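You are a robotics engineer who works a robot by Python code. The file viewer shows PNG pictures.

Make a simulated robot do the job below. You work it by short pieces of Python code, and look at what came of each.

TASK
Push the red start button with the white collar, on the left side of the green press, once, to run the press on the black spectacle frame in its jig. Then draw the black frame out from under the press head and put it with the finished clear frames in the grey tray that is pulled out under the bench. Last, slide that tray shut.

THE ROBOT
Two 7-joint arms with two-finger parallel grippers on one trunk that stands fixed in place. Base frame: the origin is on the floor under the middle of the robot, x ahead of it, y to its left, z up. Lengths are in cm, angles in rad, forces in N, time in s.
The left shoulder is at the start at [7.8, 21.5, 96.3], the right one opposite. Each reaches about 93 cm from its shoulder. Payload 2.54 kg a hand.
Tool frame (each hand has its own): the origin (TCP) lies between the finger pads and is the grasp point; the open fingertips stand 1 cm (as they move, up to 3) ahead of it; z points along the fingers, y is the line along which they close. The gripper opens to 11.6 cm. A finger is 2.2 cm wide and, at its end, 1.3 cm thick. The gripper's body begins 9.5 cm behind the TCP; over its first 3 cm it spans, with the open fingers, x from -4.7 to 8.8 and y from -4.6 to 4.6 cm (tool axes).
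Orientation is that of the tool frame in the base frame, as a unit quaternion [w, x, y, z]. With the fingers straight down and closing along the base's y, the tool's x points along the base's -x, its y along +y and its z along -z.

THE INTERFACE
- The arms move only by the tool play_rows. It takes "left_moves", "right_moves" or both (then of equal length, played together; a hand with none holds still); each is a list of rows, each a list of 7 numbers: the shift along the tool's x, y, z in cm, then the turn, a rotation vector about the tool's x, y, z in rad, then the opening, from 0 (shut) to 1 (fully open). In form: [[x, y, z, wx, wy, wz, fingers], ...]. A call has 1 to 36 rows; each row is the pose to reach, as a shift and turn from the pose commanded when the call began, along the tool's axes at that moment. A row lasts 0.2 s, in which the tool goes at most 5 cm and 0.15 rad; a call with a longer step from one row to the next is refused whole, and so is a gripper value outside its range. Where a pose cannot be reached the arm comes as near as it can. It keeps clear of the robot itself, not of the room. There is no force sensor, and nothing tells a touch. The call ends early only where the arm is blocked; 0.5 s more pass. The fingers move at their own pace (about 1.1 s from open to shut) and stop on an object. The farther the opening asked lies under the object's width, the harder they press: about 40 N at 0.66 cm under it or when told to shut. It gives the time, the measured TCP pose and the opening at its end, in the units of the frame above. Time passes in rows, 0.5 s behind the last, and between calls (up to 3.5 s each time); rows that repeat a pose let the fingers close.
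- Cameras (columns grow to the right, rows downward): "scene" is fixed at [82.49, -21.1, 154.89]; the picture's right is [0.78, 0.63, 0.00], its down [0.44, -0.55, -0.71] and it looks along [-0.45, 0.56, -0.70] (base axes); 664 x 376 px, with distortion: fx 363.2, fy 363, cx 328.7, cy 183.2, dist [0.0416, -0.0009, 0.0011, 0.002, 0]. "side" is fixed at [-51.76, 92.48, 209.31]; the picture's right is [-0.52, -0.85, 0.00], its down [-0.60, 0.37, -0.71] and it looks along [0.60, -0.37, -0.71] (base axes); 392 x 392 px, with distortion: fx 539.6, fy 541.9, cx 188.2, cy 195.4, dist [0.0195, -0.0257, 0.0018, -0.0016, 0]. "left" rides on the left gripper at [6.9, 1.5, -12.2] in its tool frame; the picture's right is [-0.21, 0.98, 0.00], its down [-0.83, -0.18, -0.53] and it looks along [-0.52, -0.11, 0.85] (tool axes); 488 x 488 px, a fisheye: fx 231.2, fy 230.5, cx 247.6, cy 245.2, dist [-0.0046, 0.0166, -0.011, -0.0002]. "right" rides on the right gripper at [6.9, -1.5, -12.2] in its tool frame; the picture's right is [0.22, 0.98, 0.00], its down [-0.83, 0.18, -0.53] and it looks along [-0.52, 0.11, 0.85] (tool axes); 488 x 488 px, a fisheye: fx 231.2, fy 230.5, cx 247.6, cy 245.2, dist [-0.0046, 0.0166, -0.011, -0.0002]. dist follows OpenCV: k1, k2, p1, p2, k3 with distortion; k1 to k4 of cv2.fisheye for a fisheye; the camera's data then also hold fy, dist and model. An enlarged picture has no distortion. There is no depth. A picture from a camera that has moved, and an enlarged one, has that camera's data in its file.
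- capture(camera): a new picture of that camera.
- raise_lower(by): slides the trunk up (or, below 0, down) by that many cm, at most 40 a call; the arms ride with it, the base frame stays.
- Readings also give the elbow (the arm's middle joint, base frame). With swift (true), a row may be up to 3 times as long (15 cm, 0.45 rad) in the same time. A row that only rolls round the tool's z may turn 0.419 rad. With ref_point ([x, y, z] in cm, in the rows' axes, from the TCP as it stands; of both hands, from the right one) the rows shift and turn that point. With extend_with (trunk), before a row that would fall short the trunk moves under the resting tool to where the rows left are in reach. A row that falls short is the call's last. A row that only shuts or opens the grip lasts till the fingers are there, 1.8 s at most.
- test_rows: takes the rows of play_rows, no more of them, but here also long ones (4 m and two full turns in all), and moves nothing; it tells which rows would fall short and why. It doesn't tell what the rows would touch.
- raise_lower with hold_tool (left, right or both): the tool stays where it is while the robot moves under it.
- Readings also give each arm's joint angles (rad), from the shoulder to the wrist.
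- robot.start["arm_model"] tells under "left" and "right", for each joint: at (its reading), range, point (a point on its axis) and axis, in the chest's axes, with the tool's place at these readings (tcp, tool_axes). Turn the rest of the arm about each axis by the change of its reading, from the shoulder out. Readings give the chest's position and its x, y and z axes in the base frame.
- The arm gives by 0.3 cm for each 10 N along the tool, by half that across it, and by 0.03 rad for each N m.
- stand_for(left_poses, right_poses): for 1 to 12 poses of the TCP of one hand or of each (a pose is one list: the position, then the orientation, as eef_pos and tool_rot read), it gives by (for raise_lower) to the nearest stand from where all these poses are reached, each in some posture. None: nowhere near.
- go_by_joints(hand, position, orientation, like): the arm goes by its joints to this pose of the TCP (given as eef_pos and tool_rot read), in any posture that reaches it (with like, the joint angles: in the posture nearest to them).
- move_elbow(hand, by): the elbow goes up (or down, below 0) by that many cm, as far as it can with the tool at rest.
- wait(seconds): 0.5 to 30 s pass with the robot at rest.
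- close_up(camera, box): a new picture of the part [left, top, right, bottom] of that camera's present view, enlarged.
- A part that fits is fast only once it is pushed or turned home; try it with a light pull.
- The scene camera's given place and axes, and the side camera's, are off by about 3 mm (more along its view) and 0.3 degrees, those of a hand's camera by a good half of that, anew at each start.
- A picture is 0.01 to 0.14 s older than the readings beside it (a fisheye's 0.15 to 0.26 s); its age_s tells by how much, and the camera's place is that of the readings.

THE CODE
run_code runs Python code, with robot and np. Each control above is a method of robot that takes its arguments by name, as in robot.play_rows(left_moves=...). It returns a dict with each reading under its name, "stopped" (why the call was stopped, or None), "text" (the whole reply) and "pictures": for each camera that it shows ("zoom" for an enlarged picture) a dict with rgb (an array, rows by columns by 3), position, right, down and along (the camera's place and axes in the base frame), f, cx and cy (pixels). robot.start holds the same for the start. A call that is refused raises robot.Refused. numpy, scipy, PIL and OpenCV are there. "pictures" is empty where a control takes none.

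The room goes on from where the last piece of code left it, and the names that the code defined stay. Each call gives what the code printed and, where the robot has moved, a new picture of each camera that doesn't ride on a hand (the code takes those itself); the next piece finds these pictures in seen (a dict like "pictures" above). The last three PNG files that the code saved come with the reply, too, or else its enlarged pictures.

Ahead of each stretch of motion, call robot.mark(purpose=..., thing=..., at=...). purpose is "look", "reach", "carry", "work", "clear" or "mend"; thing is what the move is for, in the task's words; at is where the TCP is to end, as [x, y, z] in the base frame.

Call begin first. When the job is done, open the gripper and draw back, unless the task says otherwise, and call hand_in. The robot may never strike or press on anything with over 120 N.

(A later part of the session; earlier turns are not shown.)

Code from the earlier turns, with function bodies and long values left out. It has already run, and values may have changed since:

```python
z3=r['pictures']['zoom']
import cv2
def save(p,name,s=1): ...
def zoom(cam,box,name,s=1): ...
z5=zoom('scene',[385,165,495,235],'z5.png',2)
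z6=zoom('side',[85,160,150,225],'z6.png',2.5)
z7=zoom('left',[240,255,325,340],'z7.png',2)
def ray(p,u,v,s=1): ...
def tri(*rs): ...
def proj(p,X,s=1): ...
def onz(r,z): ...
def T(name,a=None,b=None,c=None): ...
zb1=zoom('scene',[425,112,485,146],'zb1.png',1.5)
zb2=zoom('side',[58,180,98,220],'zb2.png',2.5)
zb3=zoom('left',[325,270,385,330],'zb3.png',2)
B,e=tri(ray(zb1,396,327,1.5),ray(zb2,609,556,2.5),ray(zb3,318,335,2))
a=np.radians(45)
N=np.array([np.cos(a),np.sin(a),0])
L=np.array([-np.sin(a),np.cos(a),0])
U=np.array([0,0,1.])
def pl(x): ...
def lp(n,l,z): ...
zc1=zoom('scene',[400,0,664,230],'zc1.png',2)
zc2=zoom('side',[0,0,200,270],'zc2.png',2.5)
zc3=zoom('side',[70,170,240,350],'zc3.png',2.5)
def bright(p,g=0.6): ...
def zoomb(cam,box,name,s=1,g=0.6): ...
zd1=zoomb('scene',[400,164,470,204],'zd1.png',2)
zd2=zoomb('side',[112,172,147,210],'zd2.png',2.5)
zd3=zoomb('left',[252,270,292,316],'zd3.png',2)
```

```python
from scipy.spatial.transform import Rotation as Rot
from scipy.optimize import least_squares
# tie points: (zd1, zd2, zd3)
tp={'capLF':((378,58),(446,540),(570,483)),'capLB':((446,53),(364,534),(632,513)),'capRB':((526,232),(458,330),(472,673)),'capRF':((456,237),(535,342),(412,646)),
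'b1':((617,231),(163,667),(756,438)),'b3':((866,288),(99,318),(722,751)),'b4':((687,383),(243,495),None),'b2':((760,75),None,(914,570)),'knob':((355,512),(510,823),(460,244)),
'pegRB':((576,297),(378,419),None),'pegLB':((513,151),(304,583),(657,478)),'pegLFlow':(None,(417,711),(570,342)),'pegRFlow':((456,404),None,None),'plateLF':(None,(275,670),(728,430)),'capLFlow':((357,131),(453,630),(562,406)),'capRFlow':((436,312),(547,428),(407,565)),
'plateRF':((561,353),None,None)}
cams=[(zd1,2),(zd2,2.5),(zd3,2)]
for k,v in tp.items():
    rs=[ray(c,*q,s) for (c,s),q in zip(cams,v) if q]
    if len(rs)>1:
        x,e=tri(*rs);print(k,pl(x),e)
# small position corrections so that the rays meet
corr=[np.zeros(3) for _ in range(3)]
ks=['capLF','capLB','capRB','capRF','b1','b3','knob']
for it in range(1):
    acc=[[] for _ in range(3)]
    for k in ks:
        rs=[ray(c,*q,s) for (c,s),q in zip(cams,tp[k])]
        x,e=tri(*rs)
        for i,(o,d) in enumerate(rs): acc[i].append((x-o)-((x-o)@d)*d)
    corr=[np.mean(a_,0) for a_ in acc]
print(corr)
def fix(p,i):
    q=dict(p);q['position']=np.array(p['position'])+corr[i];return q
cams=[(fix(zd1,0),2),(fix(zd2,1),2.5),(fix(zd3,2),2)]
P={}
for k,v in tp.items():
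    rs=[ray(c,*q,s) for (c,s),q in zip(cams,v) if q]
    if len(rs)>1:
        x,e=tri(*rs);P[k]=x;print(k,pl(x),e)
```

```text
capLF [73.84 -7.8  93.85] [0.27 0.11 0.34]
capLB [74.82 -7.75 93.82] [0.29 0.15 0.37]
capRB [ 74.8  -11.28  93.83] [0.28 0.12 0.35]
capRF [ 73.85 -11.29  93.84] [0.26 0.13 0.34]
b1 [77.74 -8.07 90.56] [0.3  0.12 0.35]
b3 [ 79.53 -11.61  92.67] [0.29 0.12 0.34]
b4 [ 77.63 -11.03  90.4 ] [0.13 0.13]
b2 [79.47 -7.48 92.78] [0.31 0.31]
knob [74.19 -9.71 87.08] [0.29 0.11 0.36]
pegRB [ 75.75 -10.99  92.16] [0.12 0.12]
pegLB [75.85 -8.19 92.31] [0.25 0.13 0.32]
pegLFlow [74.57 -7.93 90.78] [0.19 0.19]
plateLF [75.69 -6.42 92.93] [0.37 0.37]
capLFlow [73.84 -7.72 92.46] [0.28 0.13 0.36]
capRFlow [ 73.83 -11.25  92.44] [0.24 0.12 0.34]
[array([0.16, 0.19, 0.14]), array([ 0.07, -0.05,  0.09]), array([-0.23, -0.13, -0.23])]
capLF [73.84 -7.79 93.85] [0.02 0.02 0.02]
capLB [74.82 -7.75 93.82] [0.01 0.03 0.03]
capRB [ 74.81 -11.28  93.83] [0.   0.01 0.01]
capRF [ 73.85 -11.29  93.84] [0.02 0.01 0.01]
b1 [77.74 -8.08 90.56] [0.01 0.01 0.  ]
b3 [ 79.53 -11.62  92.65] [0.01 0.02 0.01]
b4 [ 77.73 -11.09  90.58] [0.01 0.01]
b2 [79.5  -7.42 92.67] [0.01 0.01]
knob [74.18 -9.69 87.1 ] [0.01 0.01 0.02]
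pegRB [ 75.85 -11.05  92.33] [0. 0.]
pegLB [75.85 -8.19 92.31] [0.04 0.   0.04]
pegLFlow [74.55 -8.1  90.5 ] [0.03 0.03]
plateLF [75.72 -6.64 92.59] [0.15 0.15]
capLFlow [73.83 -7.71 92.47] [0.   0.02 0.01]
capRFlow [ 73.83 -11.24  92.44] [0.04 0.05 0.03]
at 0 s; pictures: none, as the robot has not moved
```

```python
z5f=fix(z5,0)
# traced centre lines
trR={ # free (right) rim
 'a':(z5f,2,[(556,430),(556,470),(575,520),(600,575),(625,620),(655,636),(690,625),(725,595),(748,555),(750,525),(725,465),(695,405),(670,381),(620,384),(575,397)]),
 'b':(cams[1][0],2.5,[(475,76),(450,100),(432,170),(421,240),(427,300),(438,350),(500,105),(525,160),(560,260),(583,330),(585,380),(572,450),(552,520),(533,558),(515,560)]),
 'c':(cams[2][0],2,[(340,462),(290,497),(240,555),(212,605),(208,660),(215,715),(228,775),(245,830),(275,860),(320,830),(365,780),(385,740),(386,650),(383,570),(378,510),(362,475)])}
trL={
 'a':(cams[0][0],2,[(490,125),(520,127),(550,160),(590,240),(625,330),(630,390),(612,460),(585,530),(550,580),(505,612),(470,600),(440,550),(400,470),(362,370),(350,300),(362,240),(380,215)]),
 'b':(cams[1][0],2.5,[(355,417),(325,440),(298,490),(283,550),(288,620),(310,700),(345,800),(375,860),(400,875),(425,850),(452,780),(475,700),(476,650),(470,610)]),
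 'c':(cams[2][0],2,[(590,215),(540,245),(480,305),(440,355),(428,395),(432,460),(445,505),(545,615),(610,578),(665,530),(685,480),(682,400),(665,320),(640,260),(620,225)])}
from scipy.spatial import cKDTree
def curve(par,K=4,M=400):
    t=np.linspace(0,2*np.pi,M,endpoint=False)
    c=par[:3];R=Rot.from_rotvec(par[3:6]).as_matrix()
    f=par[6:]
    r=f[0]+sum(f[2*k-3]*np.cos(k*t)+f[2*k-2]*np.sin(k*t) for k in range(2,K+1))
    x=r*np.cos(t);y=r*np.sin(t)
    z=f[2*K-1]*x*x+f[2*K]*y*y+f[2*K+1]*x*y
    return c+np.stack([x,y,z],1)@R.T
def fitrim(tr,c0):
    best=None
    for tilt in (0.5,1.0):
        R0=Rot.from_matrix(np.stack([-L,N,U],1))*Rot.from_rotvec([tilt,0,0])
        p0=np.r_[c0,R0.as_rotvec(),2.4,0.3,np.zeros(5+2+3)]
        def res(p):
            C=curve(p,K=5);out=[]
            for cam,s,pts in tr.values():
                uv=proj(cam,C,s);d,_=cKDTree(uv).query(np.array(pts,float))
                sc=np.linalg.norm(p[:3]-cam['position'])/(cam['f']*s)
                out.append(d*sc)
            out.append(p[-3:]*1.0)
            return np.concatenate(out)
        p0=p0[:6+1+8+3]
        r=least_squares(res,p0,diff_step=None,x_scale=0.1)
        if best is None or r.cost<best.cost: best=r
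    print('rms',np.sqrt(np.mean(best.fun**2)))
    return best.x,curve(best.x,K=5)
pR,CR=fitrim(trR,lp(76,-17,89))
pL,CL=fitrim(trL,lp(75.5,-9.8,90))
def PL(C): return np.stack([C@N,C@L,C[:,2]],1)
for nm,p,C in(('R',pR,CR),('L',pL,CL)):
    print(nm,pl(p[:3]),'normal',pl(Rot.from_rotvec(p[3:6]).as_matrix()[:,2]),p[6:])
    print(PL(C[::20]))
import matplotlib
```

```text
rms 0.027841685530493238
rms 0.033063426762298946
R [ 76.57 -17.67  87.81] normal [-0.93 -0.22  0.3 ] [ 2.85  0.35 -0.04 -0.15 -0.08 -0.04  0.22 -0.03 -0.02 -0.02 -0.02  0.01]
[[ 77.41 -20.54  87.76]
 [ 77.7  -20.48  88.68]
 [ 77.82 -19.95  89.49]
 [ 77.71 -19.07  89.89]
 [ 77.54 -18.23  90.01]
 [ 77.43 -17.47  90.17]
 [ 77.3  -16.63  90.24]
 [ 77.03 -15.88  89.91]
 [ 76.7  -15.36  89.3 ]
 [ 76.37 -14.84  88.62]
 [ 76.   -14.37  87.75]
 [ 75.68 -14.48  86.72]
 [ 75.61 -15.34  86.04]
 [ 75.74 -16.38  85.88]
 [ 75.88 -17.14  85.8 ]
 [ 75.97 -17.81  85.48]
 [ 76.15 -18.67  85.18]
 [ 76.46 -19.57  85.36]
 [ 76.81 -20.15  86.04]
 [ 77.11 -20.41  86.89]]
L [75.67 -9.68 89.89] normal [-0.94 -0.2   0.29] [ 2.88  0.24 -0.22 -0.01 -0.12 -0.16  0.02 -0.02 -0.05  0.01  0.01  0.  ]
[[ 76.04 -12.56  89.52]
 [ 76.26 -12.34  90.37]
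 [ 76.44 -12.05  91.17]
 [ 76.52 -11.45  91.8 ]
 [ 76.46 -10.66  92.1 ]
 [ 76.38  -9.9   92.33]
 [ 76.28  -9.05  92.63]
 [ 76.04  -8.1   92.6 ]
 [ 75.7   -7.38  92.02]
 [ 75.36  -7.    91.2 ]
 [ 75.04  -6.78  90.35]
 [ 74.74  -6.77  89.44]
 [ 74.59  -7.2   88.6 ]
 [ 74.63  -7.97  88.07]
 [ 74.76  -8.77  87.83]
 [ 74.87  -9.49  87.63]
 [ 74.95 -10.29  87.36]
 [ 75.1  -11.29  87.24]
 [ 75.39 -12.24  87.63]
 [ 75.75 -12.66  88.53]]
Traceback (most recent call last):
  File "code8", line 44, in <module>
    import matplotlib
ModuleNotFoundError: No module named 'matplotlib'
at 0 s; pictures: none, as the robot has not moved
```

```python
ze1=zoomb('scene',[425,140,515,195],'ze1.png',2)
ze2=zoomb('side',[78,155,126,203],'ze2.png',2.5)
ze3=zoomb('left',[272,288,332,338],'ze3.png',2)
```

```text
ze1.png (377, 664, 3) 2497.5 -629.1 295.9
ze2.png (392, 392, 3) 4417.6 900.4 329.9
ze3.png (488, 488, 3) 1634.6 -175.5 -276.0
at 0 s; pictures: ze1.png, ze2.png, ze3.png
```

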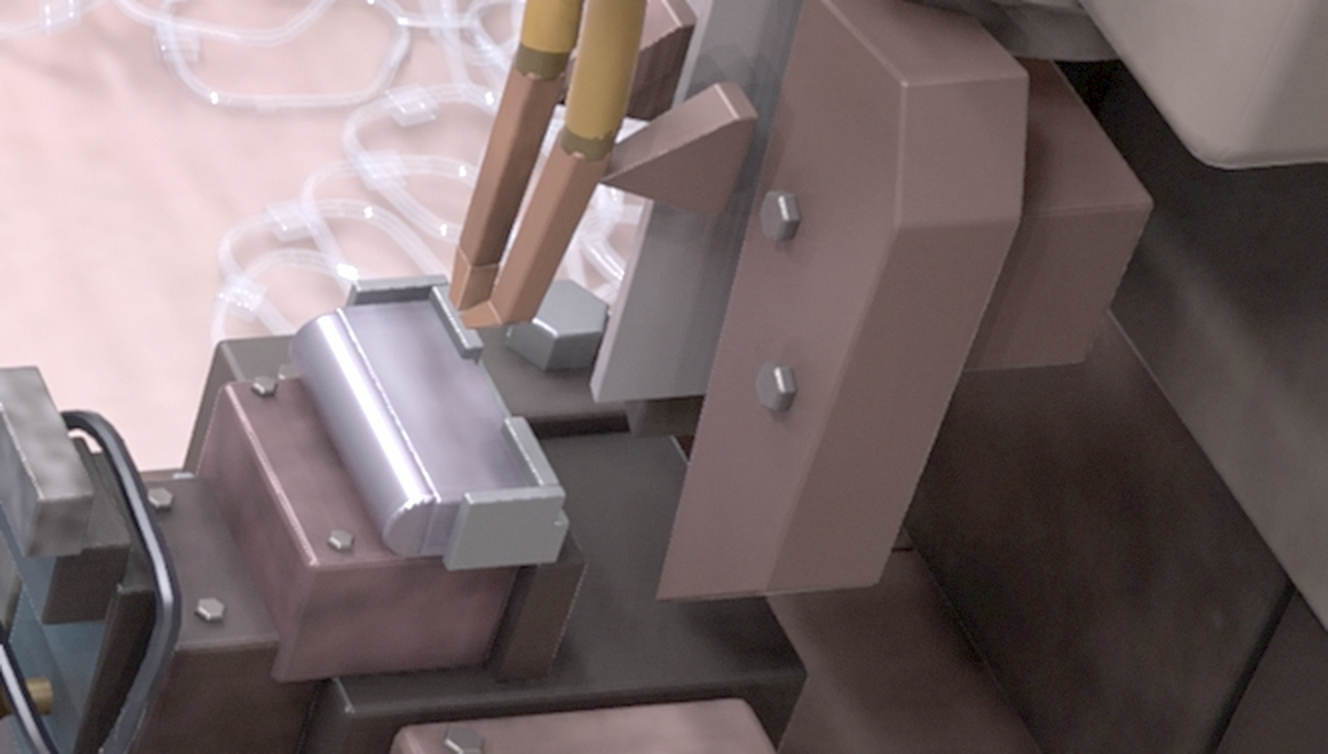

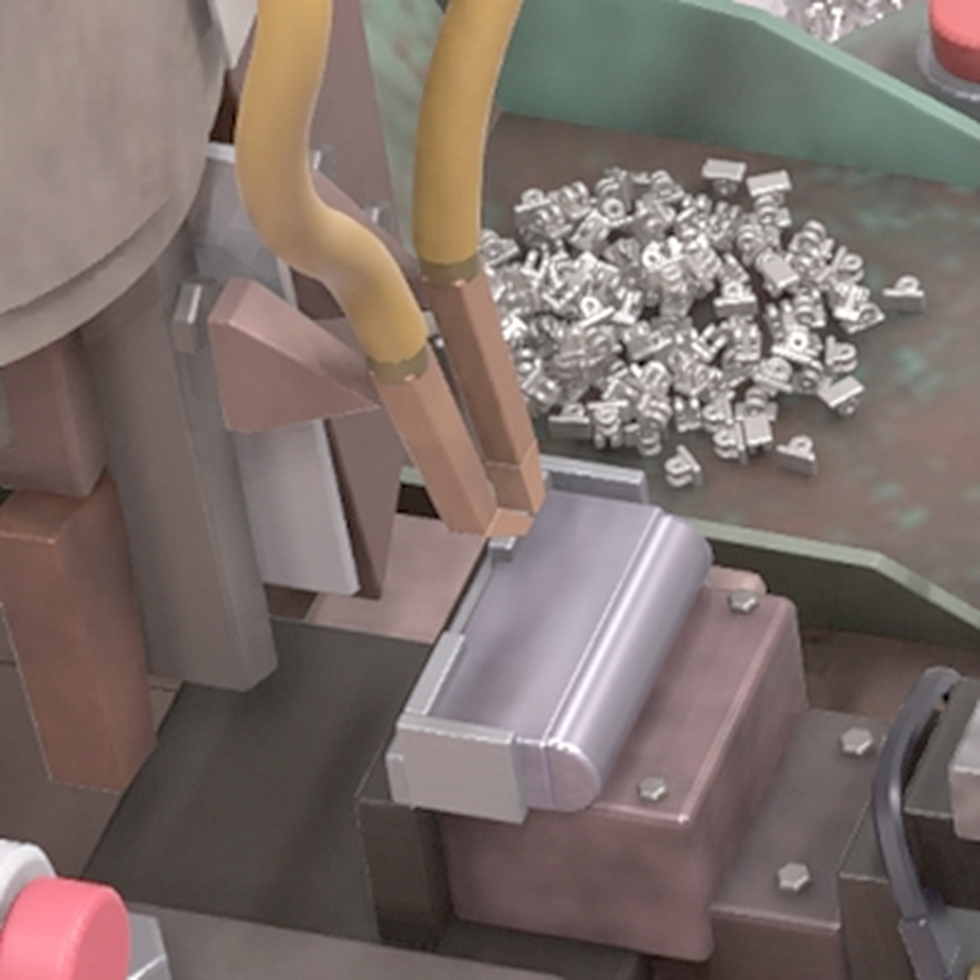

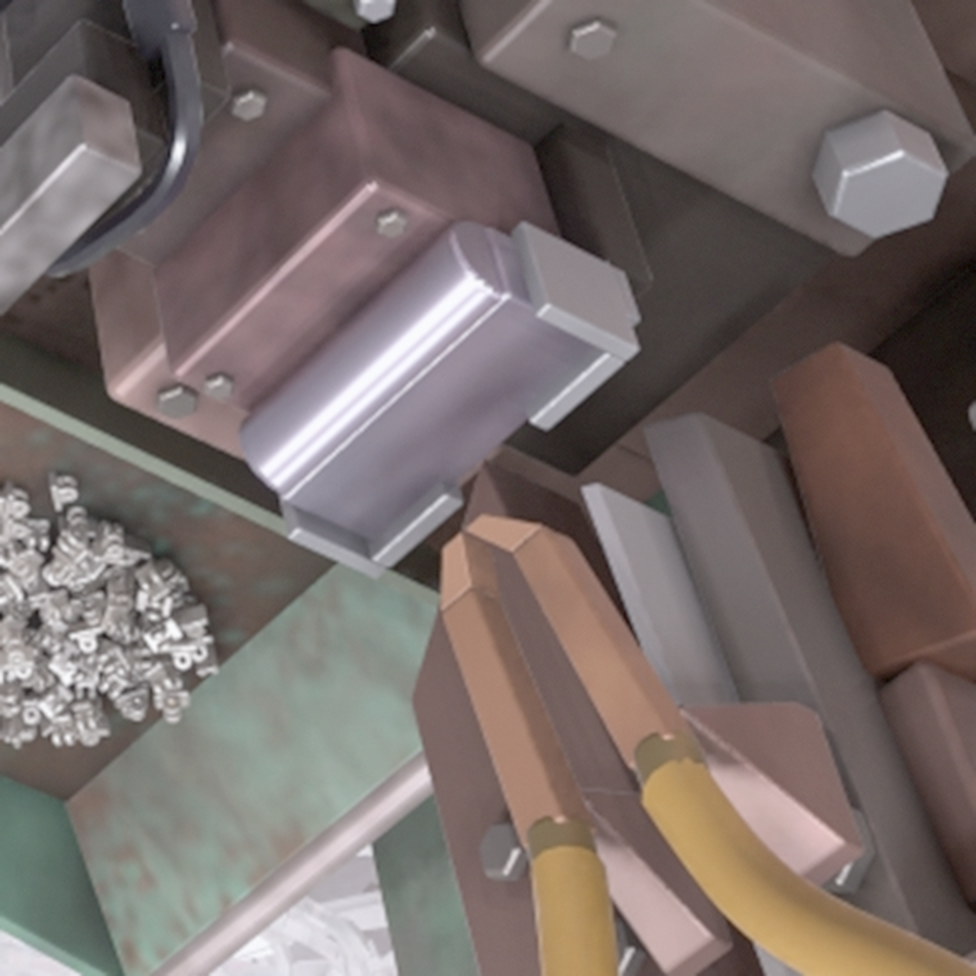

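```python
ce=[(fix(ze1,0),2),(fix(ze2,1),2.5),(fix(ze3,2),2)]
def TT(name,cs,*v):
    rs=[ray(c,*q,s) for (c,s),q in zip(cs,v) if q]
    x,e=tri(*rs);print(name,pl(x),e);P[name]=x;return x
TT('fence L front top outer',ce,(356,279),(513,735),(538,316))
TT('fence L back top outer',ce,(443,276),(397,724),(638,345))
TT('fence R front top outer',ce,(465,503),(643,470),(290,539))
TT('fence R back top outer',ce,(565,496),None,(376,577))
TT('back fence L inner end',ce,(482,347),(447,633),(546,429))
TT('back fence R inner end',ce,(524,417),(490,541),(461,499))
TT('nest top front L',ce,(338,311),(545,742),(503,296))
TT('nest top front R',ce,(441,501),(660,506),(281,497))
TT('tip',ce,(464,312),(529,533),(466,530))
TT('tip2',ce,(490,302),(487,535),(514,552))
TT('redblock LF',ce,(228,383),(685,820),(373,183))
TT('redblock RF',ce,(314,566),(790,598),(176,379))
# frame length and height
allC=np.vstack([CL,CR]);c=allC.mean(0);u,s,vt=np.linalg.svd(allC-c,full_matrices=False)
q=(allC-c)@vt.T;print('extent',q.min(0),q.max(0),PL(vt),pl(c))
```

```text
fence L front top outer [81.2  -6.54 94.29] [0.02 0.05 0.06]
fence L back top outer [83.   -6.41 94.13] [0.05 0.05 0.02]
fence R front top outer [ 81.23 -12.47  94.21] [0.1  0.06 0.04]
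fence R back top outer [ 82.99 -12.49  94.17] [0.02 0.02]
back fence L inner end [82.98 -8.46 94.17] [0.04 0.02 0.03]
back fence R inner end [ 83.   -10.43  94.18] [0.01 0.05 0.05]
nest top front L [80.87 -6.86 93.85] [0.04 0.03 0.01]
nest top front R [ 80.9  -12.1   93.87] [0.01 0.02 0.03]
tip [81.81 -9.36 95.84] [0.05 0.13 0.12]
tip2 [82.42 -9.16 95.94] [0.05 0.2  0.23]
redblock LF [78.94 -7.09 92.42] [0.02 0.01 0.02]
redblock RF [ 78.96 -12.03  92.44] [0.04 0.01 0.05]
extent [-7.13 -2.44 -0.1 ] [7.09 2.6  0.06] [[ 0.14 -0.96 -0.26]
 [ 0.34 -0.2   0.92]
 [ 0.93  0.21 -0.29]] [ 76.14 -13.67  88.84]
at 0 s; pictures: none, as the robot has not moved
```

```python
zf1=zoomb('scene',[405,185,485,240],'zf1.png',2)
zf2=zoomb('left',[228,262,298,338],'zf2.png',2)
zf3=zoomb('right',[300,255,450,385],'zf3.png',2)
```

```text
zf1.png (377, 664, 3) 2493.8 -460.1 -11.8
zf2.png (488, 488, 3) 1355.4 145.5 -99.6
zf3.png (488, 488, 3) 389.0 -89.9 35.3
at 0 s; pictures: zf1.png, zf2.png, zf3.png
```

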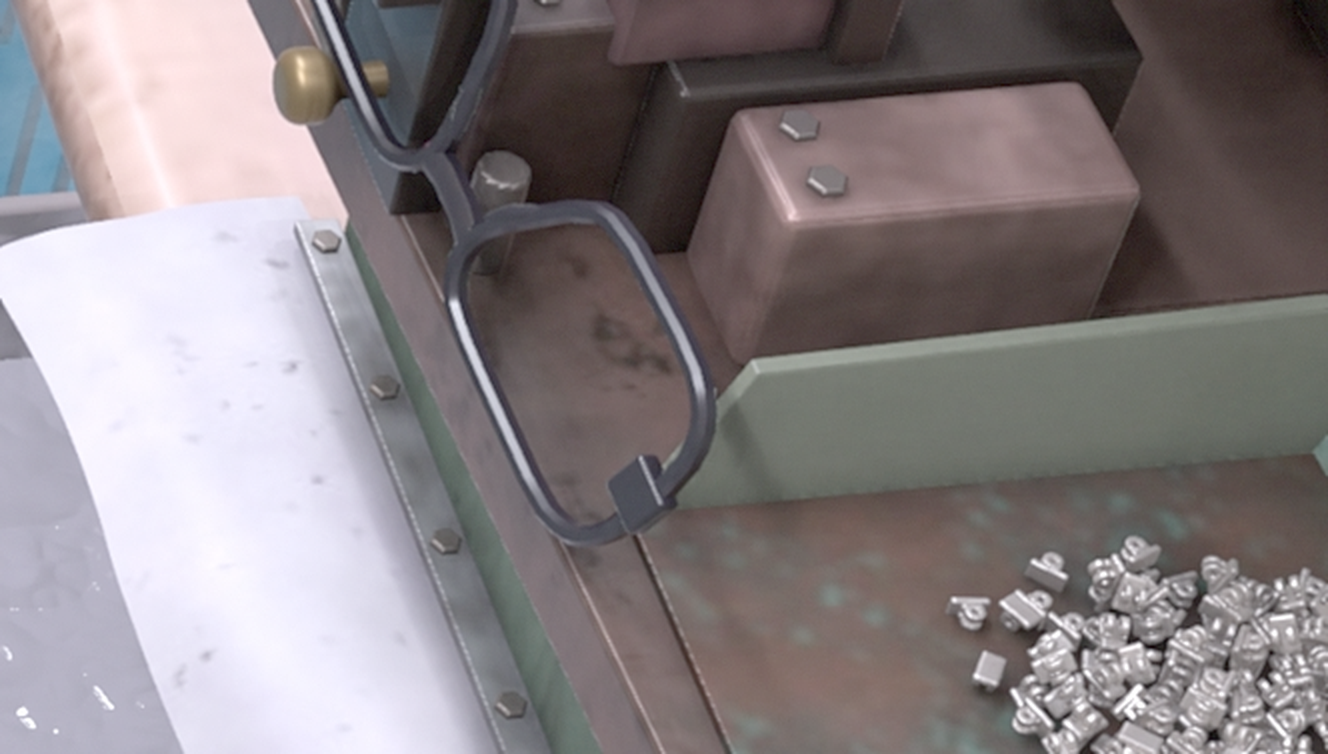

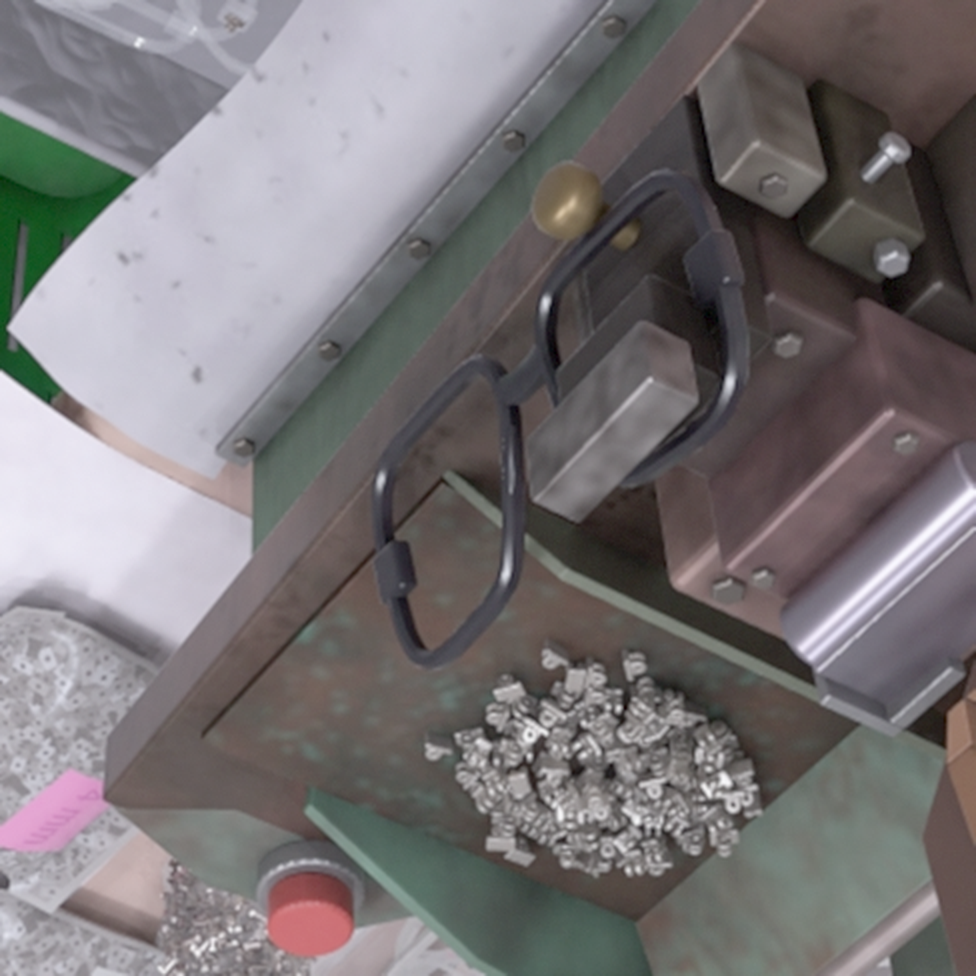

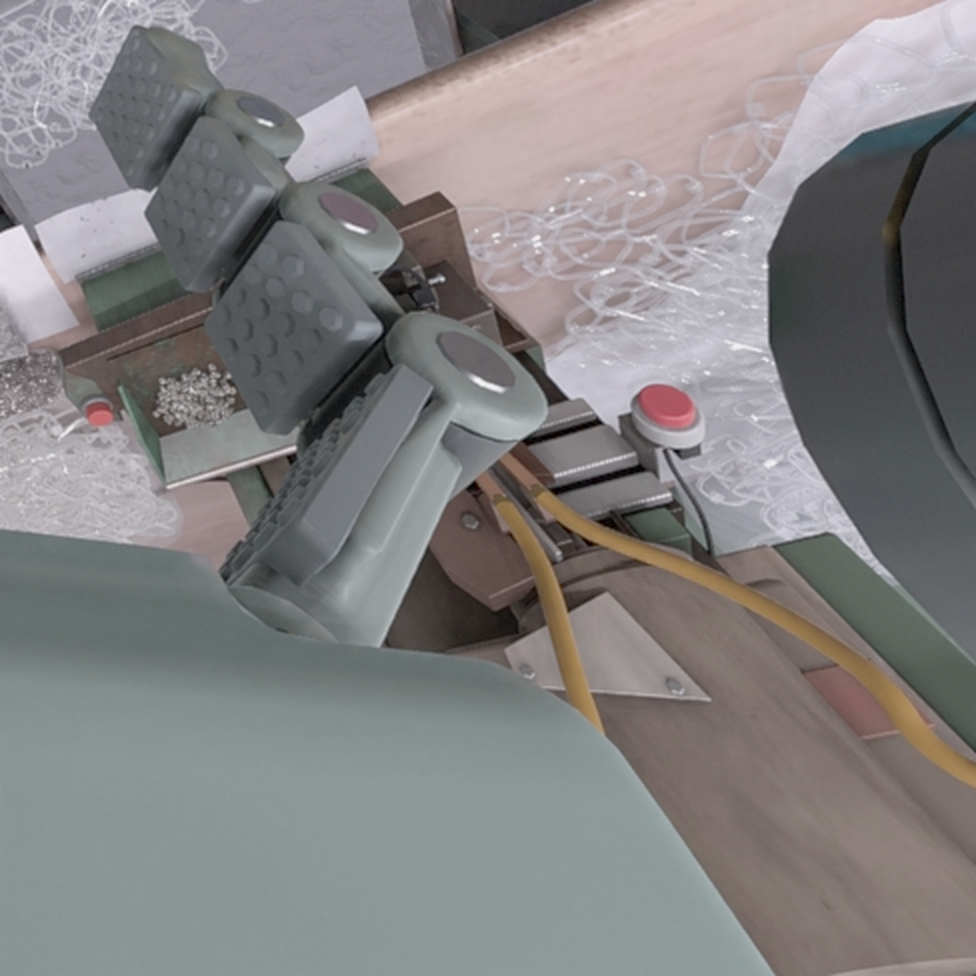

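```python
cf=[(fix(zf1,0),2),(fix(z6,1),2.5),(fix(zf2,2),2)]
TT('wall kink',cf,(757,372),(543,340),(562,578))
TT('wall front',cf,None,None,None) if 0 else None
TT('pink bolt',cf,(827,179),None,(728,589))
TT('pink RF top',cf,(793,220),None,(676,586))
TT('tray floor corner',cf,None,(801,94),(203,738))
TT('bed RF top',cf,None,(874,8),(106,795))
TT('strip end bolt',cf,None,(794,400),(243,447))
TT('strip bolt4',cf,(511,704),(740,522),(329,350))
def onn(r,n):
    o,d=r;return o+d*(n-o@N)/(d@N)
def onl(r,l):
    o,d=r;return o+d*(l-o@L)/(d@L)
cg=[(fix(z5,0),2),(fix(z6,1),2.5),(fix(z7,2),2)]
TT('bed LF top',[(fix(z5,0),2),(fix(zc3,1),2.5)],(385,116),(294,302))
TT('plate LF bottom',cg,None,(585,795),(447,155))
zbed=P['plate LF bottom'][2]
print('plate RF bottom',pl(onz(ray(cams[0][0],473,690,2),zbed)))
print('plate RF top',pl(onn(ray(cams[0][0],561,353,2),75.7)),pl(onl(ray(cams[0][0],561,353,2),-12.0)))
print('pin bottom',pl(onz(ray(cf[0][0],488,268,2),zbed)))
ch=[(fix(zc1,0),2),(fix(zc2,1),2.5)]
TT('hose L root',ch,(738,128),(260,493))
TT('hose R root',ch,(892,278),(363,336))
TT('panel R low',ch,(986,357),(399,268))
TT('panel R top',ch,(1153,38),(370,98))
TT('knob time',ch,(857,131),(342,311))
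TT('knob power',ch,(741,33),(258,432))
TT('hose L bend',ch,(633,172),(385,532))
TT('hose R mid',ch,(685,368),(448,490))
ct=[(fix(z3,0),1),(fix(zc3,1),2.5)]
TT('tray LF',ct,(213,49),(527,848))
TT('tray RF',ct,(263,319),(704,256))
TT('clear frame bridge',ct,(297,95),(328,722))
TT('paper L front',ct,(312,47),(373,451))
TT('paper L back',ct,(358,40),(259,408))
```

```text
wall kink [ 79.97 -18.    87.55] [0.01 0.05 0.06]
pink bolt [ 81.91 -15.05  89.22] [0.02 0.02]
pink RF top [ 81.1  -15.74  88.99] [0. 0.]
tray floor corner [ 77.86 -29.51  84.99] [0.05 0.05]
bed RF top [ 77.33 -33.34  84.39] [0.1 0.1]
strip end bolt [ 78.39 -28.74  75.86] [0.06 0.06]
strip bolt4 [ 76.11 -20.09  80.97] [0.1  0.52 0.57]
bed LF top [75.39 -1.89 85.2 ] [0.01 0.01]
plate LF bottom [75.59 -6.99 85.55] [0.04 0.04]
plate RF bottom [ 75.51 -11.78  85.55]
plate RF top [ 75.7  -11.34  91.6 ] [ 75.36 -12.    92.27]
pin bottom [ 76.91 -13.31  85.55]
hose L root [ 88.05   2.41 121.22] [0.06 0.06]
hose R root [ 88.04 -17.71 121.27] [0.06 0.06]
panel R low [ 88.13 -26.48 121.89] [0.21 0.21]
panel R top [ 88.38 -26.05 137.01] [0.15 0.15]
knob time [ 86.59 -12.13 127.29] [0.14 0.14]
knob power [ 86.71   3.08 127.24] [0.16 0.16]
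hose L bend [ 80.09   1.07 118.72] [0.72 0.72]
hose R mid [ 80.52 -12.17 112.02] [0.46 0.46]
tray LF [58.79 13.34 58.52] [0.25 0.25]
tray RF [ 58.92 -34.87  58.52] [0.12 0.12]
clear frame bridge [73.39  5.03 54.03] [0.43 0.43]
paper L front [71.52 -1.44 73.64] [0.06 0.06]
paper L back [78.45 -1.93 74.97] [0.11 0.11]
at 0 s; pictures: none, as the robot has not moved
```

```python
AM=robot.start['arm_model']
def q2R(q): return Rot.from_quat([q[1],q[2],q[3],q[0]]).as_matrix()
def R2q(R):
    q=Rot.from_matrix(R).as_quat();return [q[3],q[0],q[1],q[2]]
def fk(hand,q,chest=np.array([4.75,-0.04,96.44])):
    m=AM[hand];R=np.eye(3);t=np.zeros(3);pts=[]
    for i in range(7):
        p=np.array(m['point'][i]);ax=np.array(m['axis'][i]);ax=ax/np.linalg.norm(ax)
        pts.append(R@p+t+chest)
        Ri=Rot.from_rotvec(ax*(q[i]-m['at'][i])).as_matrix()
        t=t+R@(p-Ri@p);R=R@Ri
    return R@np.array(m['tcp'])+t+chest,R@np.array(m['tool_axes']).T,np.array(pts)
def ik(hand,p,R,q0,w=0.02):
    lo,hi=np.array(AM[hand]['range']).T
    def res(q):
        pp,RR,_=fk(hand,q)
        return np.r_[(pp-p)/10,Rot.from_matrix(RR@R.T).as_rotvec()*2,w*(q-q0)]
    r=least_squares(res,np.clip(q0,lo+1e-3,hi-1e-3),bounds=(lo,hi))
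    return r.x,np.linalg.norm(r.fun[:3])*10,np.linalg.norm(r.fun[3:6])/2
# frame model (frame axes e1: hooked rim -> free rim, e2: up, m: front)
fc=allC.mean(0);e1,e2=vt[0],vt[1];m_=np.cross(e1,e2)
F0=np.stack([e1,e2,m_],1)
qR=(CR-fc)@F0;qL=(CL-fc)@F0
print(qR[::16,:2].T);print(qL[::16,:2].T)
cmd={'left':[np.array(robot.start['left_eef_pos']),q2R([0,0,1,0])],'right':[np.array(robot.start['right_eef_pos']),q2R([0,0,1,0])]}
def graspR(F,al):
    z=-np.cos(al)*F[:,2]-np.sin(al)*F[:,0];y=-F[:,1];return np.stack([np.cross(y,z),y,z],1)
Fj=np.stack([-N,-L,U],1)
ql=np.array(robot.start['left_joint angles'])
for al in (0,10,20):
    Rg=graspR(F0,np.radians(al));bar=fc+F0@[4.3,2.35,0]
    Rj=graspR(Fj,np.radians(al));barj=lp(75.4,-9.48,94.1)+Fj@[4.3,2.35,0]
    print(al,'turns',np.degrees(Rot.from_matrix(Rg@cmd['left'][1].T).magnitude()),np.degrees(Rot.from_matrix(Rg@Rj.T).magnitude()))
    q=ql.copy()
    for (p0,R0),(p1,R1) in (((cmd['left'][0],cmd['left'][1]),(bar-2*Rg[:,2],Rg)),((bar-2*Rg[:,2],Rg),(barj-2*Rj[:,2],Rj))):
        rv=Rot.from_matrix(R1@R0.T).as_rotvec()
        for s in np.linspace(0,1,11)[1:]:
            q,ep,er=ik('left',p0+(p1-p0)*s,Rot.from_rotvec(rv*s).as_matrix()@R0,q)
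        print(q,round(ep,2),round(er,3),'elbow',fk('left',q)[2][3],'wrist',pl(fk('left',q)[2][5]))
```

```text
[[ 7.02  6.85  6.4   5.69  4.92  4.25  3.63  2.96  2.32  1.86  1.57  1.29  1.    0.97  1.42  2.25  3.12  3.79  4.35  4.98  5.73  6.44  6.9   7.07
   7.08]
 [ 0.81  1.57  2.21  2.55  2.56  2.46  2.43  2.38  2.11  1.58  0.95  0.29 -0.48 -1.35 -2.09 -2.42 -2.36 -2.21 -2.22 -2.35 -2.36 -2.04 -1.42 -0.67
   0.07]]
[[-1.25 -1.57 -1.9  -2.37 -3.   -3.68 -4.31 -4.99 -5.77 -6.47 -6.9  -7.07 -7.13 -7.1  -6.85 -6.33 -5.63 -4.93 -4.31 -3.7  -3.01 -2.2  -1.44 -0.98
  -0.97]
 [ 0.36  1.02  1.63  2.16  2.45  2.5   2.51  2.59  2.55  2.18  1.51  0.75  0.   -0.75 -1.48 -2.04 -2.33 -2.39 -2.38 -2.4  -2.44 -2.36 -1.98 -1.26
  -0.41]]
0 turns 141.97342424205945 108.77492867330281
[ 2.32 -0.4   2.57  1.61  2.39 -0.35  3.  ] 3.73 0.193 elbow [ 32.72   8.8  117.54] wrist [ 59.11 -22.93 102.11]
[ 1.87 -0.22  1.34  1.18  1.4   1.94  2.9 ] 0.0 0.0 elbow [ 40.72  15.86 106.96] wrist [ 71.1  -11.82 119.6 ]
10 turns 148.28426326501085 108.77492867330281
[ 2.18 -0.4   2.57  1.36  2.45 -0.75  3.  ] 3.65 0.19 elbow [ 35.45   8.8  113.81] wrist [ 60.46 -29.65  99.96]
[ 2.53 -0.23  2.57  1.53  2.86 -0.87  0.67] 6.47 0.64 elbow [ 28.74  14.59 123.66] wrist [ 62.3  -17.29 113.45]
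20 turns 154.74203821217526 108.77492867330281
[ 2.08 -0.4   2.57  1.2   2.45 -1.03  3.  ] 2.26 0.183 elbow [ 37.06   8.8  110.92] wrist [ 60.57 -34.07  97.91]
[ 2.59 -0.32  2.57  1.76  2.86 -0.51  0.82] 5.48 0.543 elbow [ 26.64  11.51 124.25] wrist [ 57.98 -15.03 110.84]
at 0 s; pictures: none, as the robot has not moved
```

```python
rng=np.random.default_rng(0)
def margin(hand,q):
    lo,hi=np.array(AM[hand]['range']).T
    return np.minimum(q-lo,hi-q)
def sols(hand,p,R,n=30):
    lo,hi=np.array(AM[hand]['range']).T;out=[]
    for i in range(n):
        q0=rng.uniform(lo,hi);q,ep,er=ik(hand,p,R,q0,w=1e-3)
        if ep<0.1 and er<0.01: out.append(q)
    return out
def showsols(p,R,hand='left',n=30):
    ss=sols(hand,p,R,n)
    ss.sort(key=lambda q:(q[5]>0,fk(hand,q)[2][3][2]))
    for q in ss: print('  ',q,'elbow',fk(hand,q)[2][3],'margin',margin(hand,q).min().round(2))
al=np.radians(15)
Rg=graspR(F0,al);Rj=graspR(Fj,al)
print('grasp');showsols(bar-2*Rg[:,2],Rg)
print('seat');showsols(barj-2*Rj[:,2],Rj)
```

```text
grasp
   [ 0.86 -0.4   0.36  1.52 -1.63 -1.18  1.97] elbow [33.6   8.44 76.66] margin 0.0
   [ 0.86 -0.4   0.36  1.52 -1.63 -1.18  1.97] elbow [33.6   8.44 76.66] margin 0.0
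   [ 0.96  0.41 -0.6   1.52 -0.68 -1.96  2.3 ] elbow [35.28 34.35 78.97] margin 0.05
   [ 1.01  0.47 -0.72  1.52 -0.56 -2.01  2.37] elbow [35.44 36.27 80.85] margin 0.0
   [ 1.95  0.58 -2.18  1.52  0.75 -1.92 -3.  ] elbow [ 36.15  39.32 106.61] margin 0.0
   [ 1.95  0.58 -2.18  1.52  0.75 -1.92 -3.  ] elbow [ 36.15  39.32 106.61] margin 0.0
   [ 0.8  -0.01 -0.08  1.52  1.92  1.58 -1.12] elbow [34.31 20.79 73.57] margin 0.39
   [ 0.86 -0.4   0.36  1.52  1.52  1.18 -1.18] elbow [33.59  8.44 76.65] margin 0.0
   [ 0.86 -0.4   0.36  1.52  1.52  1.18 -1.18] elbow [33.59  8.44 76.65] margin 0.0
   [ 0.95  0.41 -0.6   1.52  2.46  1.96 -0.84] elbow [35.27 34.27 78.9 ] margin 0.05
   [ 1.01  0.47 -0.72  1.52  2.58  2.01 -0.77] elbow [35.44 36.27 80.85] margin 0.0
   [ 1.81  0.65 -1.95  1.52 -2.58  2.01  0.02] elbow [ 36.17  41.06 102.52] margin 0.0
   [ 1.81  0.65 -1.95  1.52 -2.58  2.01  0.02] elbow [ 36.17  41.06 102.52] margin 0.0
   [ 1.81  0.65 -1.95  1.52 -2.58  2.01  0.02] elbow [ 36.17  41.06 102.52] margin 0.0
   [ 1.81  0.65 -1.95  1.52 -2.58  2.01  0.02] elbow [ 36.17  41.06 102.52] margin 0.0
seat
   [ 1.56 -0.27  0.88  1.48 -1.38 -2.01 -0.33] elbow [41.89 13.57 97.45] margin 0.0
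   [ 1.8   1.01 -1.25  1.48  1.38 -2.01  1.17] elbow [ 27.44  50.   101.61] margin 0.0
   [ 1.8   1.01 -1.25  1.48  1.38 -2.01  1.17] elbow [ 27.44  50.   101.61] margin 0.0
   [ 1.8   1.01 -1.25  1.48  1.38 -2.01  1.17] elbow [ 27.44  50.   101.61] margin 0.0
   [ 1.86  1.02 -1.34  1.48  1.42 -1.97  1.18] elbow [ 26.91  50.17 102.6 ] margin 0.04
   [ 2.15  1.02 -1.76  1.48  1.59 -1.81  1.19] elbow [ 24.71  50.23 107.11] margin 0.19
   [ 2.3   0.99 -1.98  1.48  1.68 -1.73  1.18] elbow [ 23.65  49.78 109.63] margin 0.28
   [-0.61  2.24  0.78  1.48  1.86 -1.56  1.15] elbow [ 21.95  48.   114.4 ] margin 0.32
   [ 2.59  0.86 -2.46  1.48  1.92 -1.51  1.13] elbow [ 21.53  47.19 115.86] margin 0.11
   [-0.37  2.57  0.2   1.48  2.3  -1.23  0.96] elbow [ 20.35  40.18 123.27] margin 0.0
   [-0.37  2.57  0.2   1.48  2.3  -1.23  0.96] elbow [ 20.35  40.18 123.27] margin 0.0
   [-0.37  2.57  0.2   1.48  2.3  -1.23  0.96] elbow [ 20.35  40.18 123.27] margin 0.0
   [-0.37  2.57  0.2   1.48  2.3  -1.23  0.96] elbow [ 20.35  40.18 123.27] margin 0.0
   [ 2.64 -0.09  2.57  1.48 -2.85 -1.03  0.22] elbow [ 25.96  19.44 126.33] margin 0.0
   [ 1.6  -0.3   0.94  1.48  1.71  1.96  2.8 ] elbow [41.64 12.75 98.55] margin 0.04
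   [ 1.8   1.01 -1.25  1.48 -1.76  2.01 -1.97] elbow [ 27.44  50.   101.61] margin 0.0
   [ 1.82 -0.4   1.28  1.48  1.46  1.72  2.8 ] elbow [ 39.56   9.55 105.13] margin 0.0
   [ 1.82 -0.4   1.28  1.48  1.46  1.72  2.8 ] elbow [ 39.56   9.55 105.14] margin 0.0
   [ 2.34  0.98 -2.03  1.48 -1.44  1.71 -1.96] elbow [ 23.41  49.63 110.22] margin 0.3
   [ 2.64  0.81 -2.57  1.48 -1.15  1.45 -2.03] elbow [ 21.12  46.14 117.45] margin 0.0
   [ 2.35 -0.35  2.06  1.48  0.87  1.25  3.  ] elbow [ 32.13  11.13 119.41] margin 0.0
   [-0.37  2.57  0.2   1.48 -0.84  1.23 -2.18] elbow [ 20.35  40.19 123.27] margin 0.0
   [-0.37  2.57  0.2   1.48 -0.84  1.23 -2.18] elbow [ 20.35  40.19 123.27] margin 0.0
   [ 2.6  -0.15  2.48  1.48  0.41  1.06 -3.  ] elbow [ 27.06  17.48 125.43] margin 0.0
   [ 2.64 -0.09  2.57  1.48  0.29  1.03 -2.92] elbow [ 25.95  19.45 126.33] margin 0.0
at 0 s; pictures: none, as the robot has not moved
```

```python
def graspR(F,al,slope=0.):
    y=np.cos(slope)*F[:,1]-np.sin(slope)*F[:,0]; t=np.cos(slope)*F[:,0]+np.sin(slope)*F[:,1]
    z=-np.cos(al)*F[:,2]-np.sin(al)*t
    return np.stack([np.cross(y,z),y,z],1)
def torows(hand,poses):
    p0,R0=cmd[hand];rows=[]
    for p,R,g in poses:
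        rows.append([float(v) for v in np.r_[R0.T@(p-p0),Rot.from_matrix(R0.T@R).as_rotvec(),g]])
    return rows
def slerp(R0,R1,s): return Rot.from_rotvec(Rot.from_matrix(R1@R0.T).as_rotvec()*s).as_matrix()@R0
def track(hand,poses,q,n=8):
    for (p0,R0,_),(p1,R1,_) in zip(poses[:-1],poses[1:]):
        worst=0
        for s in np.linspace(0,1,n+1)[1:]:
            q,ep,er=ik(hand,p0+(p1-p0)*s,slerp(R0,R1,s),q);worst=max(worst,ep)
        print('  ',q,'err',round(worst,2),'elbow',fk(hand,q)[2][3],'margin',margin(hand,q).min().round(2))
    return q
for ald in (20,30):
    al=np.radians(ald)
    Rg=graspR(F0,al);Rj=graspR(Fj,al)
    print(ald,'turns',np.degrees(Rot.from_matrix(Rg@cmd['left'][1].T).magnitude()),np.degrees(Rot.from_matrix(Rg@Rj.T).magnitude()))
    pg=bar-2*Rg[:,2];pj=barj-2*Rj[:,2]
    poses=[(pg-7*Rg[:,2],Rg,.25),(pg,Rg,.25),(pg+2.3*U,Rg,0),(pg+3*U-5*N,Rg,0),(pj-7*N+2*U,Rj,0),(pj,Rj,0)]
    track('left',[(cmd['left'][0],cmd['left'][1],1)]+poses,ql)
    r=robot.test_rows(left_moves=torows('left',poses));print(r['text'])
```

```text
20 turns 84.78267972229018 108.77492867330281
   [ 0.83 -0.33  0.08  1.46  1.51  1.49  2.05] err 0.0 elbow [33.55 10.13 75.58] margin 0.07
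   [ 0.84 -0.23  0.16  1.43  1.6   1.4   2.05] err 0.0 elbow [34.58 13.69 75.25] margin 0.17
   [ 0.89 -0.23  0.17  1.43  1.6   1.41  2.01] err 0.0 elbow [35.43 13.65 76.4 ] margin 0.17
   [ 0.82 -0.31  0.11  1.57  1.55  1.46  1.95] err 0.0 elbow [33.49 11.1  75.02] margin 0.09
   [ 1.53 -0.4   0.79  1.71  1.68  2.01 -0.43] err 2.15 elbow [40.55  9.09 96.46] margin 0.0
   [ 1.53 -0.32  0.86  1.57  1.78  1.94 -0.35] err 1.35 elbow [41.48 11.92 96.34] margin 0.06
left hand would fall short: row 1, 2, 3, 4, 5, 6 (row 1: the arm would meet the other arm; short by 40.5 cm and 1.344 rad; another posture of the arm reaches the last pose; with extend_with the robot looks for a place from which the rows are in reach)
30 turns 85.91692765507214 108.7749286733028
   [ 0.94 -0.33  0.14  1.18  1.35  1.59  2.23] err 0.0 elbow [35.73 10.5  78.38] margin 0.08
   [ 0.93 -0.23  0.2   1.22  1.42  1.49  2.21] err 0.0 elbow [36.23 13.83 77.48] margin 0.17
   [ 0.96 -0.23  0.2   1.22  1.42  1.49  2.17] err 0.0 elbow [36.91 13.8  78.55] margin 0.17
   [ 0.88 -0.31  0.14  1.38  1.37  1.53  2.09] err 0.0 elbow [34.86 11.12 76.76] margin 0.09
   [ 1.33 -0.4   0.56  1.9   1.83  2.01 -0.4 ] err 1.2 elbow [39.83  8.76 90.26] margin 0.0
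   [ 1.36 -0.32  0.68  1.74  1.93  1.93 -0.34] err 0.59 elbow [40.96 11.6  91.05] margin 0.08
left hand would fall short: row 1, 2, 3, 4, 5, 6 (row 1: the arm would meet the other arm; short by 42.1 cm and 1.361 rad; another posture of the arm reaches the last pose; with extend_with the robot looks for a place from which the rows are in reach)
at 0 s; pictures: scene, side
```

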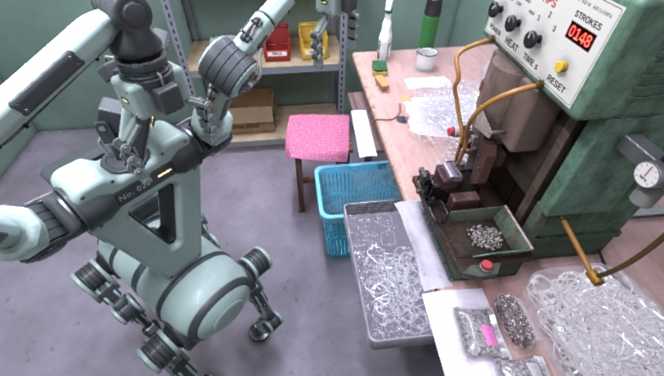

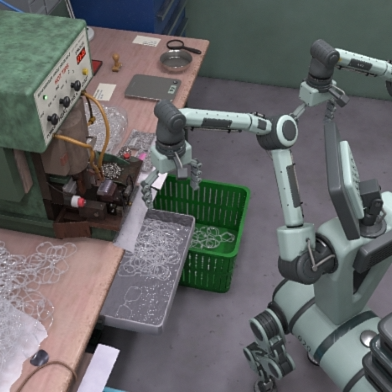

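```python
from scipy.optimize import minimize
def bestq(hand,p,R,q0,dz=0):
    lo,hi=np.array(AM[hand]['range']).T
    p=p-dz*U
    def res(q):
        pp,RR,_=fk(hand,q)
        mg=np.minimum(q-lo,hi-q)
        return np.r_[(pp-p),Rot.from_matrix(RR@R.T).as_rotvec()*20,0.05*np.exp(-mg*4)]
    r=least_squares(res,np.clip(q0,lo+1e-3,hi-1e-3),bounds=(lo,hi))
    return r.x,np.linalg.norm(r.fun[:3])
for ald in (20,30,40):
  for dz in (0,8):
    al=np.radians(ald);Rg=graspR(F0,al);Rj=graspR(Fj,al)
    pg=bar-2*Rg[:,2];pj=barj-2*Rj[:,2]
    out=[]
    for p,R,q0 in ((pg-7*Rg[:,2],Rg,[.9,-.2,.2,1.4,1.5,1.5,2.1]),(pg,Rg,[.9,-.2,.2,1.4,1.5,1.5,2.1]),(pj-5*N+1*U,Rj,[1.4,-.3,.7,1.7,1.9,1.9,-.3]),(pj,Rj,[1.4,-.3,.7,1.7,1.9,1.9,-.3])):
        q,e=bestq('left',p,R,np.array(q0),dz);out.append((round(margin('left',q).min(),2),round(e,2)))
    print(ald,dz,[(float(a_),float(b_)) for a_,b_ in out])
al=np.radians(30);Rg=graspR(F0,al);Rj=graspR(Fj,al)
pg=bar-2*Rg[:,2];pj=barj-2*Rj[:,2]
R0=cmd['left'][1]
for mid,s in ((lp(64,8,100),.55),(lp(64,4,97),.7),(lp(64,12,97),.7)):
    poses=[(mid,slerp(R0,Rg,s),.5),(pg-7*Rg[:,2],Rg,.25),(pg,Rg,.25),(pg+2.3*U,Rg,0),(pg+3*U-5*N,Rg,0),(pj-5*N+1*U,Rj,0),(pj,Rj,0)]
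    r=robot.test_rows(left_moves=torows('left',poses));print(r['text'])
```

```text
20 0 [(0.29, 0.0), (0.39, 0.0), (0.0, 0.32), (0.05, 0.0)]
20 8 [(0.31, 0.0), (0.41, 0.0), (0.0, 0.0), (0.06, 0.0)]
30 0 [(0.24, 0.0), (0.34, 0.0), (0.0, 0.0), (0.07, 0.0)]
30 8 [(0.25, 0.0), (0.35, 0.0), (0.02, 0.0), (0.09, 0.0)]
40 0 [(0.19, 0.0), (0.29, 0.0), (0.03, 0.0), (0.11, 0.0)]
40 8 [(0.19, 0.0), (0.29, 0.0), (0.06, 0.0), (0.14, 0.0)]
left hand would fall short: row 1, 2, 3, 4, 5, 6, 7 (row 1: the arm would meet the other arm; short by 14.4 cm and 0.646 rad; another posture of the arm reaches the last pose; with extend_with the robot looks for a place from which the rows are in reach)
left hand would fall short: row 1, 2, 3, 4, 5, 6, 7 (row 1: the arm would meet the other arm; short by 18.6 cm and 0.873 rad; another posture of the arm reaches the last pose; with extend_with the robot looks for a place from which the rows are in reach)
left hand would fall short: row 1, 2, 3, 4, 5, 6, 7 (row 1: the arm would meet the other arm; short by 16.9 cm and 0.838 rad; another posture of the arm reaches the last pose; with extend_with the robot looks for a place from which the rows are in reach)
at 0 s; pictures: scene, side
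```

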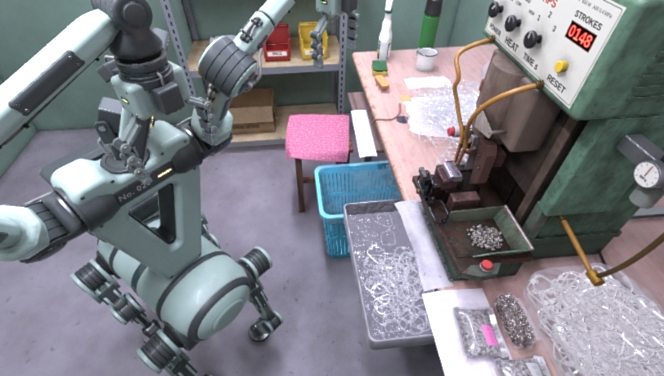

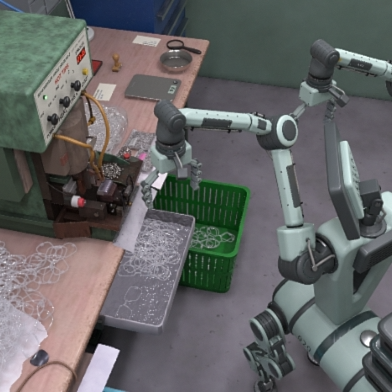

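```python
pr0,Rr0=cmd['right']
def test2(pl_,pr_):
    n=max(len(pl_),len(pr_))
    pl_=pl_+[pl_[-1]]*(n-len(pl_));pr_=pr_+[pr_[-1]]*(n-len(pr_))
    r=robot.test_rows(left_moves=torows('left',pl_),right_moves=torows('right',pr_));print(r['text'])
for ald in (25,35,45):
  al=np.radians(ald);Rg=graspR(F0,al);Rj=graspR(Fj,al)
  pg=bar-2*Rg[:,2];pj=barj-2*Rj[:,2]
  for tgt in ([33,-15,115],[36,-25,108]):
    poses=[(pg-7*Rg[:,2],Rg,.25),(pg,Rg,.25),(pg+2.3*U,Rg,0),(pg+3*U-4*N,Rg,0),(pj-3*N+1*U,Rj,0),(pj,Rj,0)]
    print(ald,tgt);test2(poses,[(np.array(tgt,float),Rr0,1)])
```

```text
25 [33, -15, 115]
left hand would fall short: row 1 (row 1: the arm would meet the other arm; short by 39.1 cm and 1.274 rad; another posture of the arm reaches the last pose; with extend_with the robot looks for a place from which the rows are in reach)
25 [36, -25, 108]
every row is in reach
35 [33, -15, 115]
left hand would fall short: row 1 (row 1: the arm would meet the other arm; short by 39.9 cm and 1.292 rad; another posture of the arm reaches the last pose; with extend_with the robot looks for a place from which the rows are in reach)
35 [36, -25, 108]
every row is in reach
45 [33, -15, 115]
left hand would fall short: row 1 (row 1: the arm would meet the other arm; short by 41.1 cm and 1.326 rad; another posture of the arm reaches the last pose; with extend_with the robot looks for a place from which the rows are in reach)
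45 [36, -25, 108]
every row is in reach
at 0 s; pictures: scene, side
```

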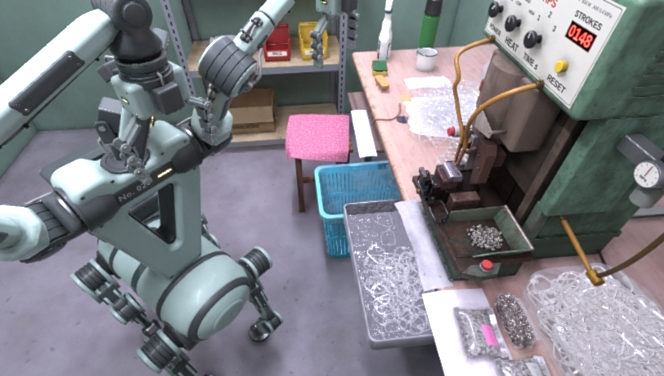

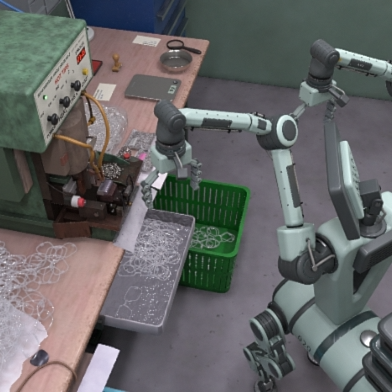

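```python
def ease(t): return 0.5-0.5*np.cos(np.pi*np.clip(t,0,1))
def seg(a,b,n,f=ease):
    out=[]
    for i in range(1,n+1):
        s=f(i/n);out.append((a[0]+(b[0]-a[0])*s,slerp(a[1],b[1],s),a[2]+(b[2]-a[2])*s))
    return out
grip={'left':1.0,'right':1.0}
def cur(h): return (cmd[h][0],cmd[h][1],grip[h])
def steps(h,poses):
    ps=[cur(h)]+poses
    return max(np.linalg.norm(b[0]-a[0]) for a,b in zip(ps,ps[1:])),max(Rot.from_matrix(a[1].T@b[1]).magnitude() for a,b in zip(ps,ps[1:]))
last={}
def play(left=None,right=None,test=False,**kw):
    global last
    args={}
    n=max(len(x) for x in (left,right) if x)
    hs={}
    for h,x in(('left',left),('right',right)):
        if x:
            x=x+[x[-1]]*(n-len(x));hs[h]=x;args[h+'_moves']=torows(h,x);print(h,'max step',np.round(steps(h,x),3),'rows',n)
    r=robot.test_rows(**args)
    if test or 'every row is in reach' not in r['text']:
        print('TEST:',r['text']);return None
    r=robot.play_rows(**args,**kw);last=r
    for h,x in hs.items():
        cmd[h]=[x[-1][0],x[-1][1]];grip[h]=x[-1][2]
        pm=np.array(r[h+'_eef_pos']);Rm=q2R(r[h+'_tool_rot'])
        print(h,'at',pl(pm),'err',pl(pm-cmd[h][0]),'rot err',np.round(Rot.from_matrix(Rm@cmd[h][1].T).magnitude(),4),'width',r[h+'_gripper_width'],'q',r[h+'_joint angles'],'elbow',r[h+'_elbow'])
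    print('stopped',r['stopped'],'t',r['time_s'],'chest',r.get('chest position'))
    return r
al=np.radians(30);SL=np.radians(2.5)
Rg=graspR(F0,al,SL);barF=np.array([4.35,2.48,0]);bar=fc+F0@barF
pre=bar-9*Rg[:,2]
lp_=[cur('left')]*2+seg(cur('left'),(pre,Rg,0.18),18)
rp_=seg(cur('right'),(np.array([34.,-24,113]),Rr0,1.0),9)
play(lp_,rp_,test=True)
```

```text
left max step [4.01 0.13] rows 20
right max step [4.23 0.  ] rows 20
TEST: every row is in reach
at 0 s; pictures: scene, side
```

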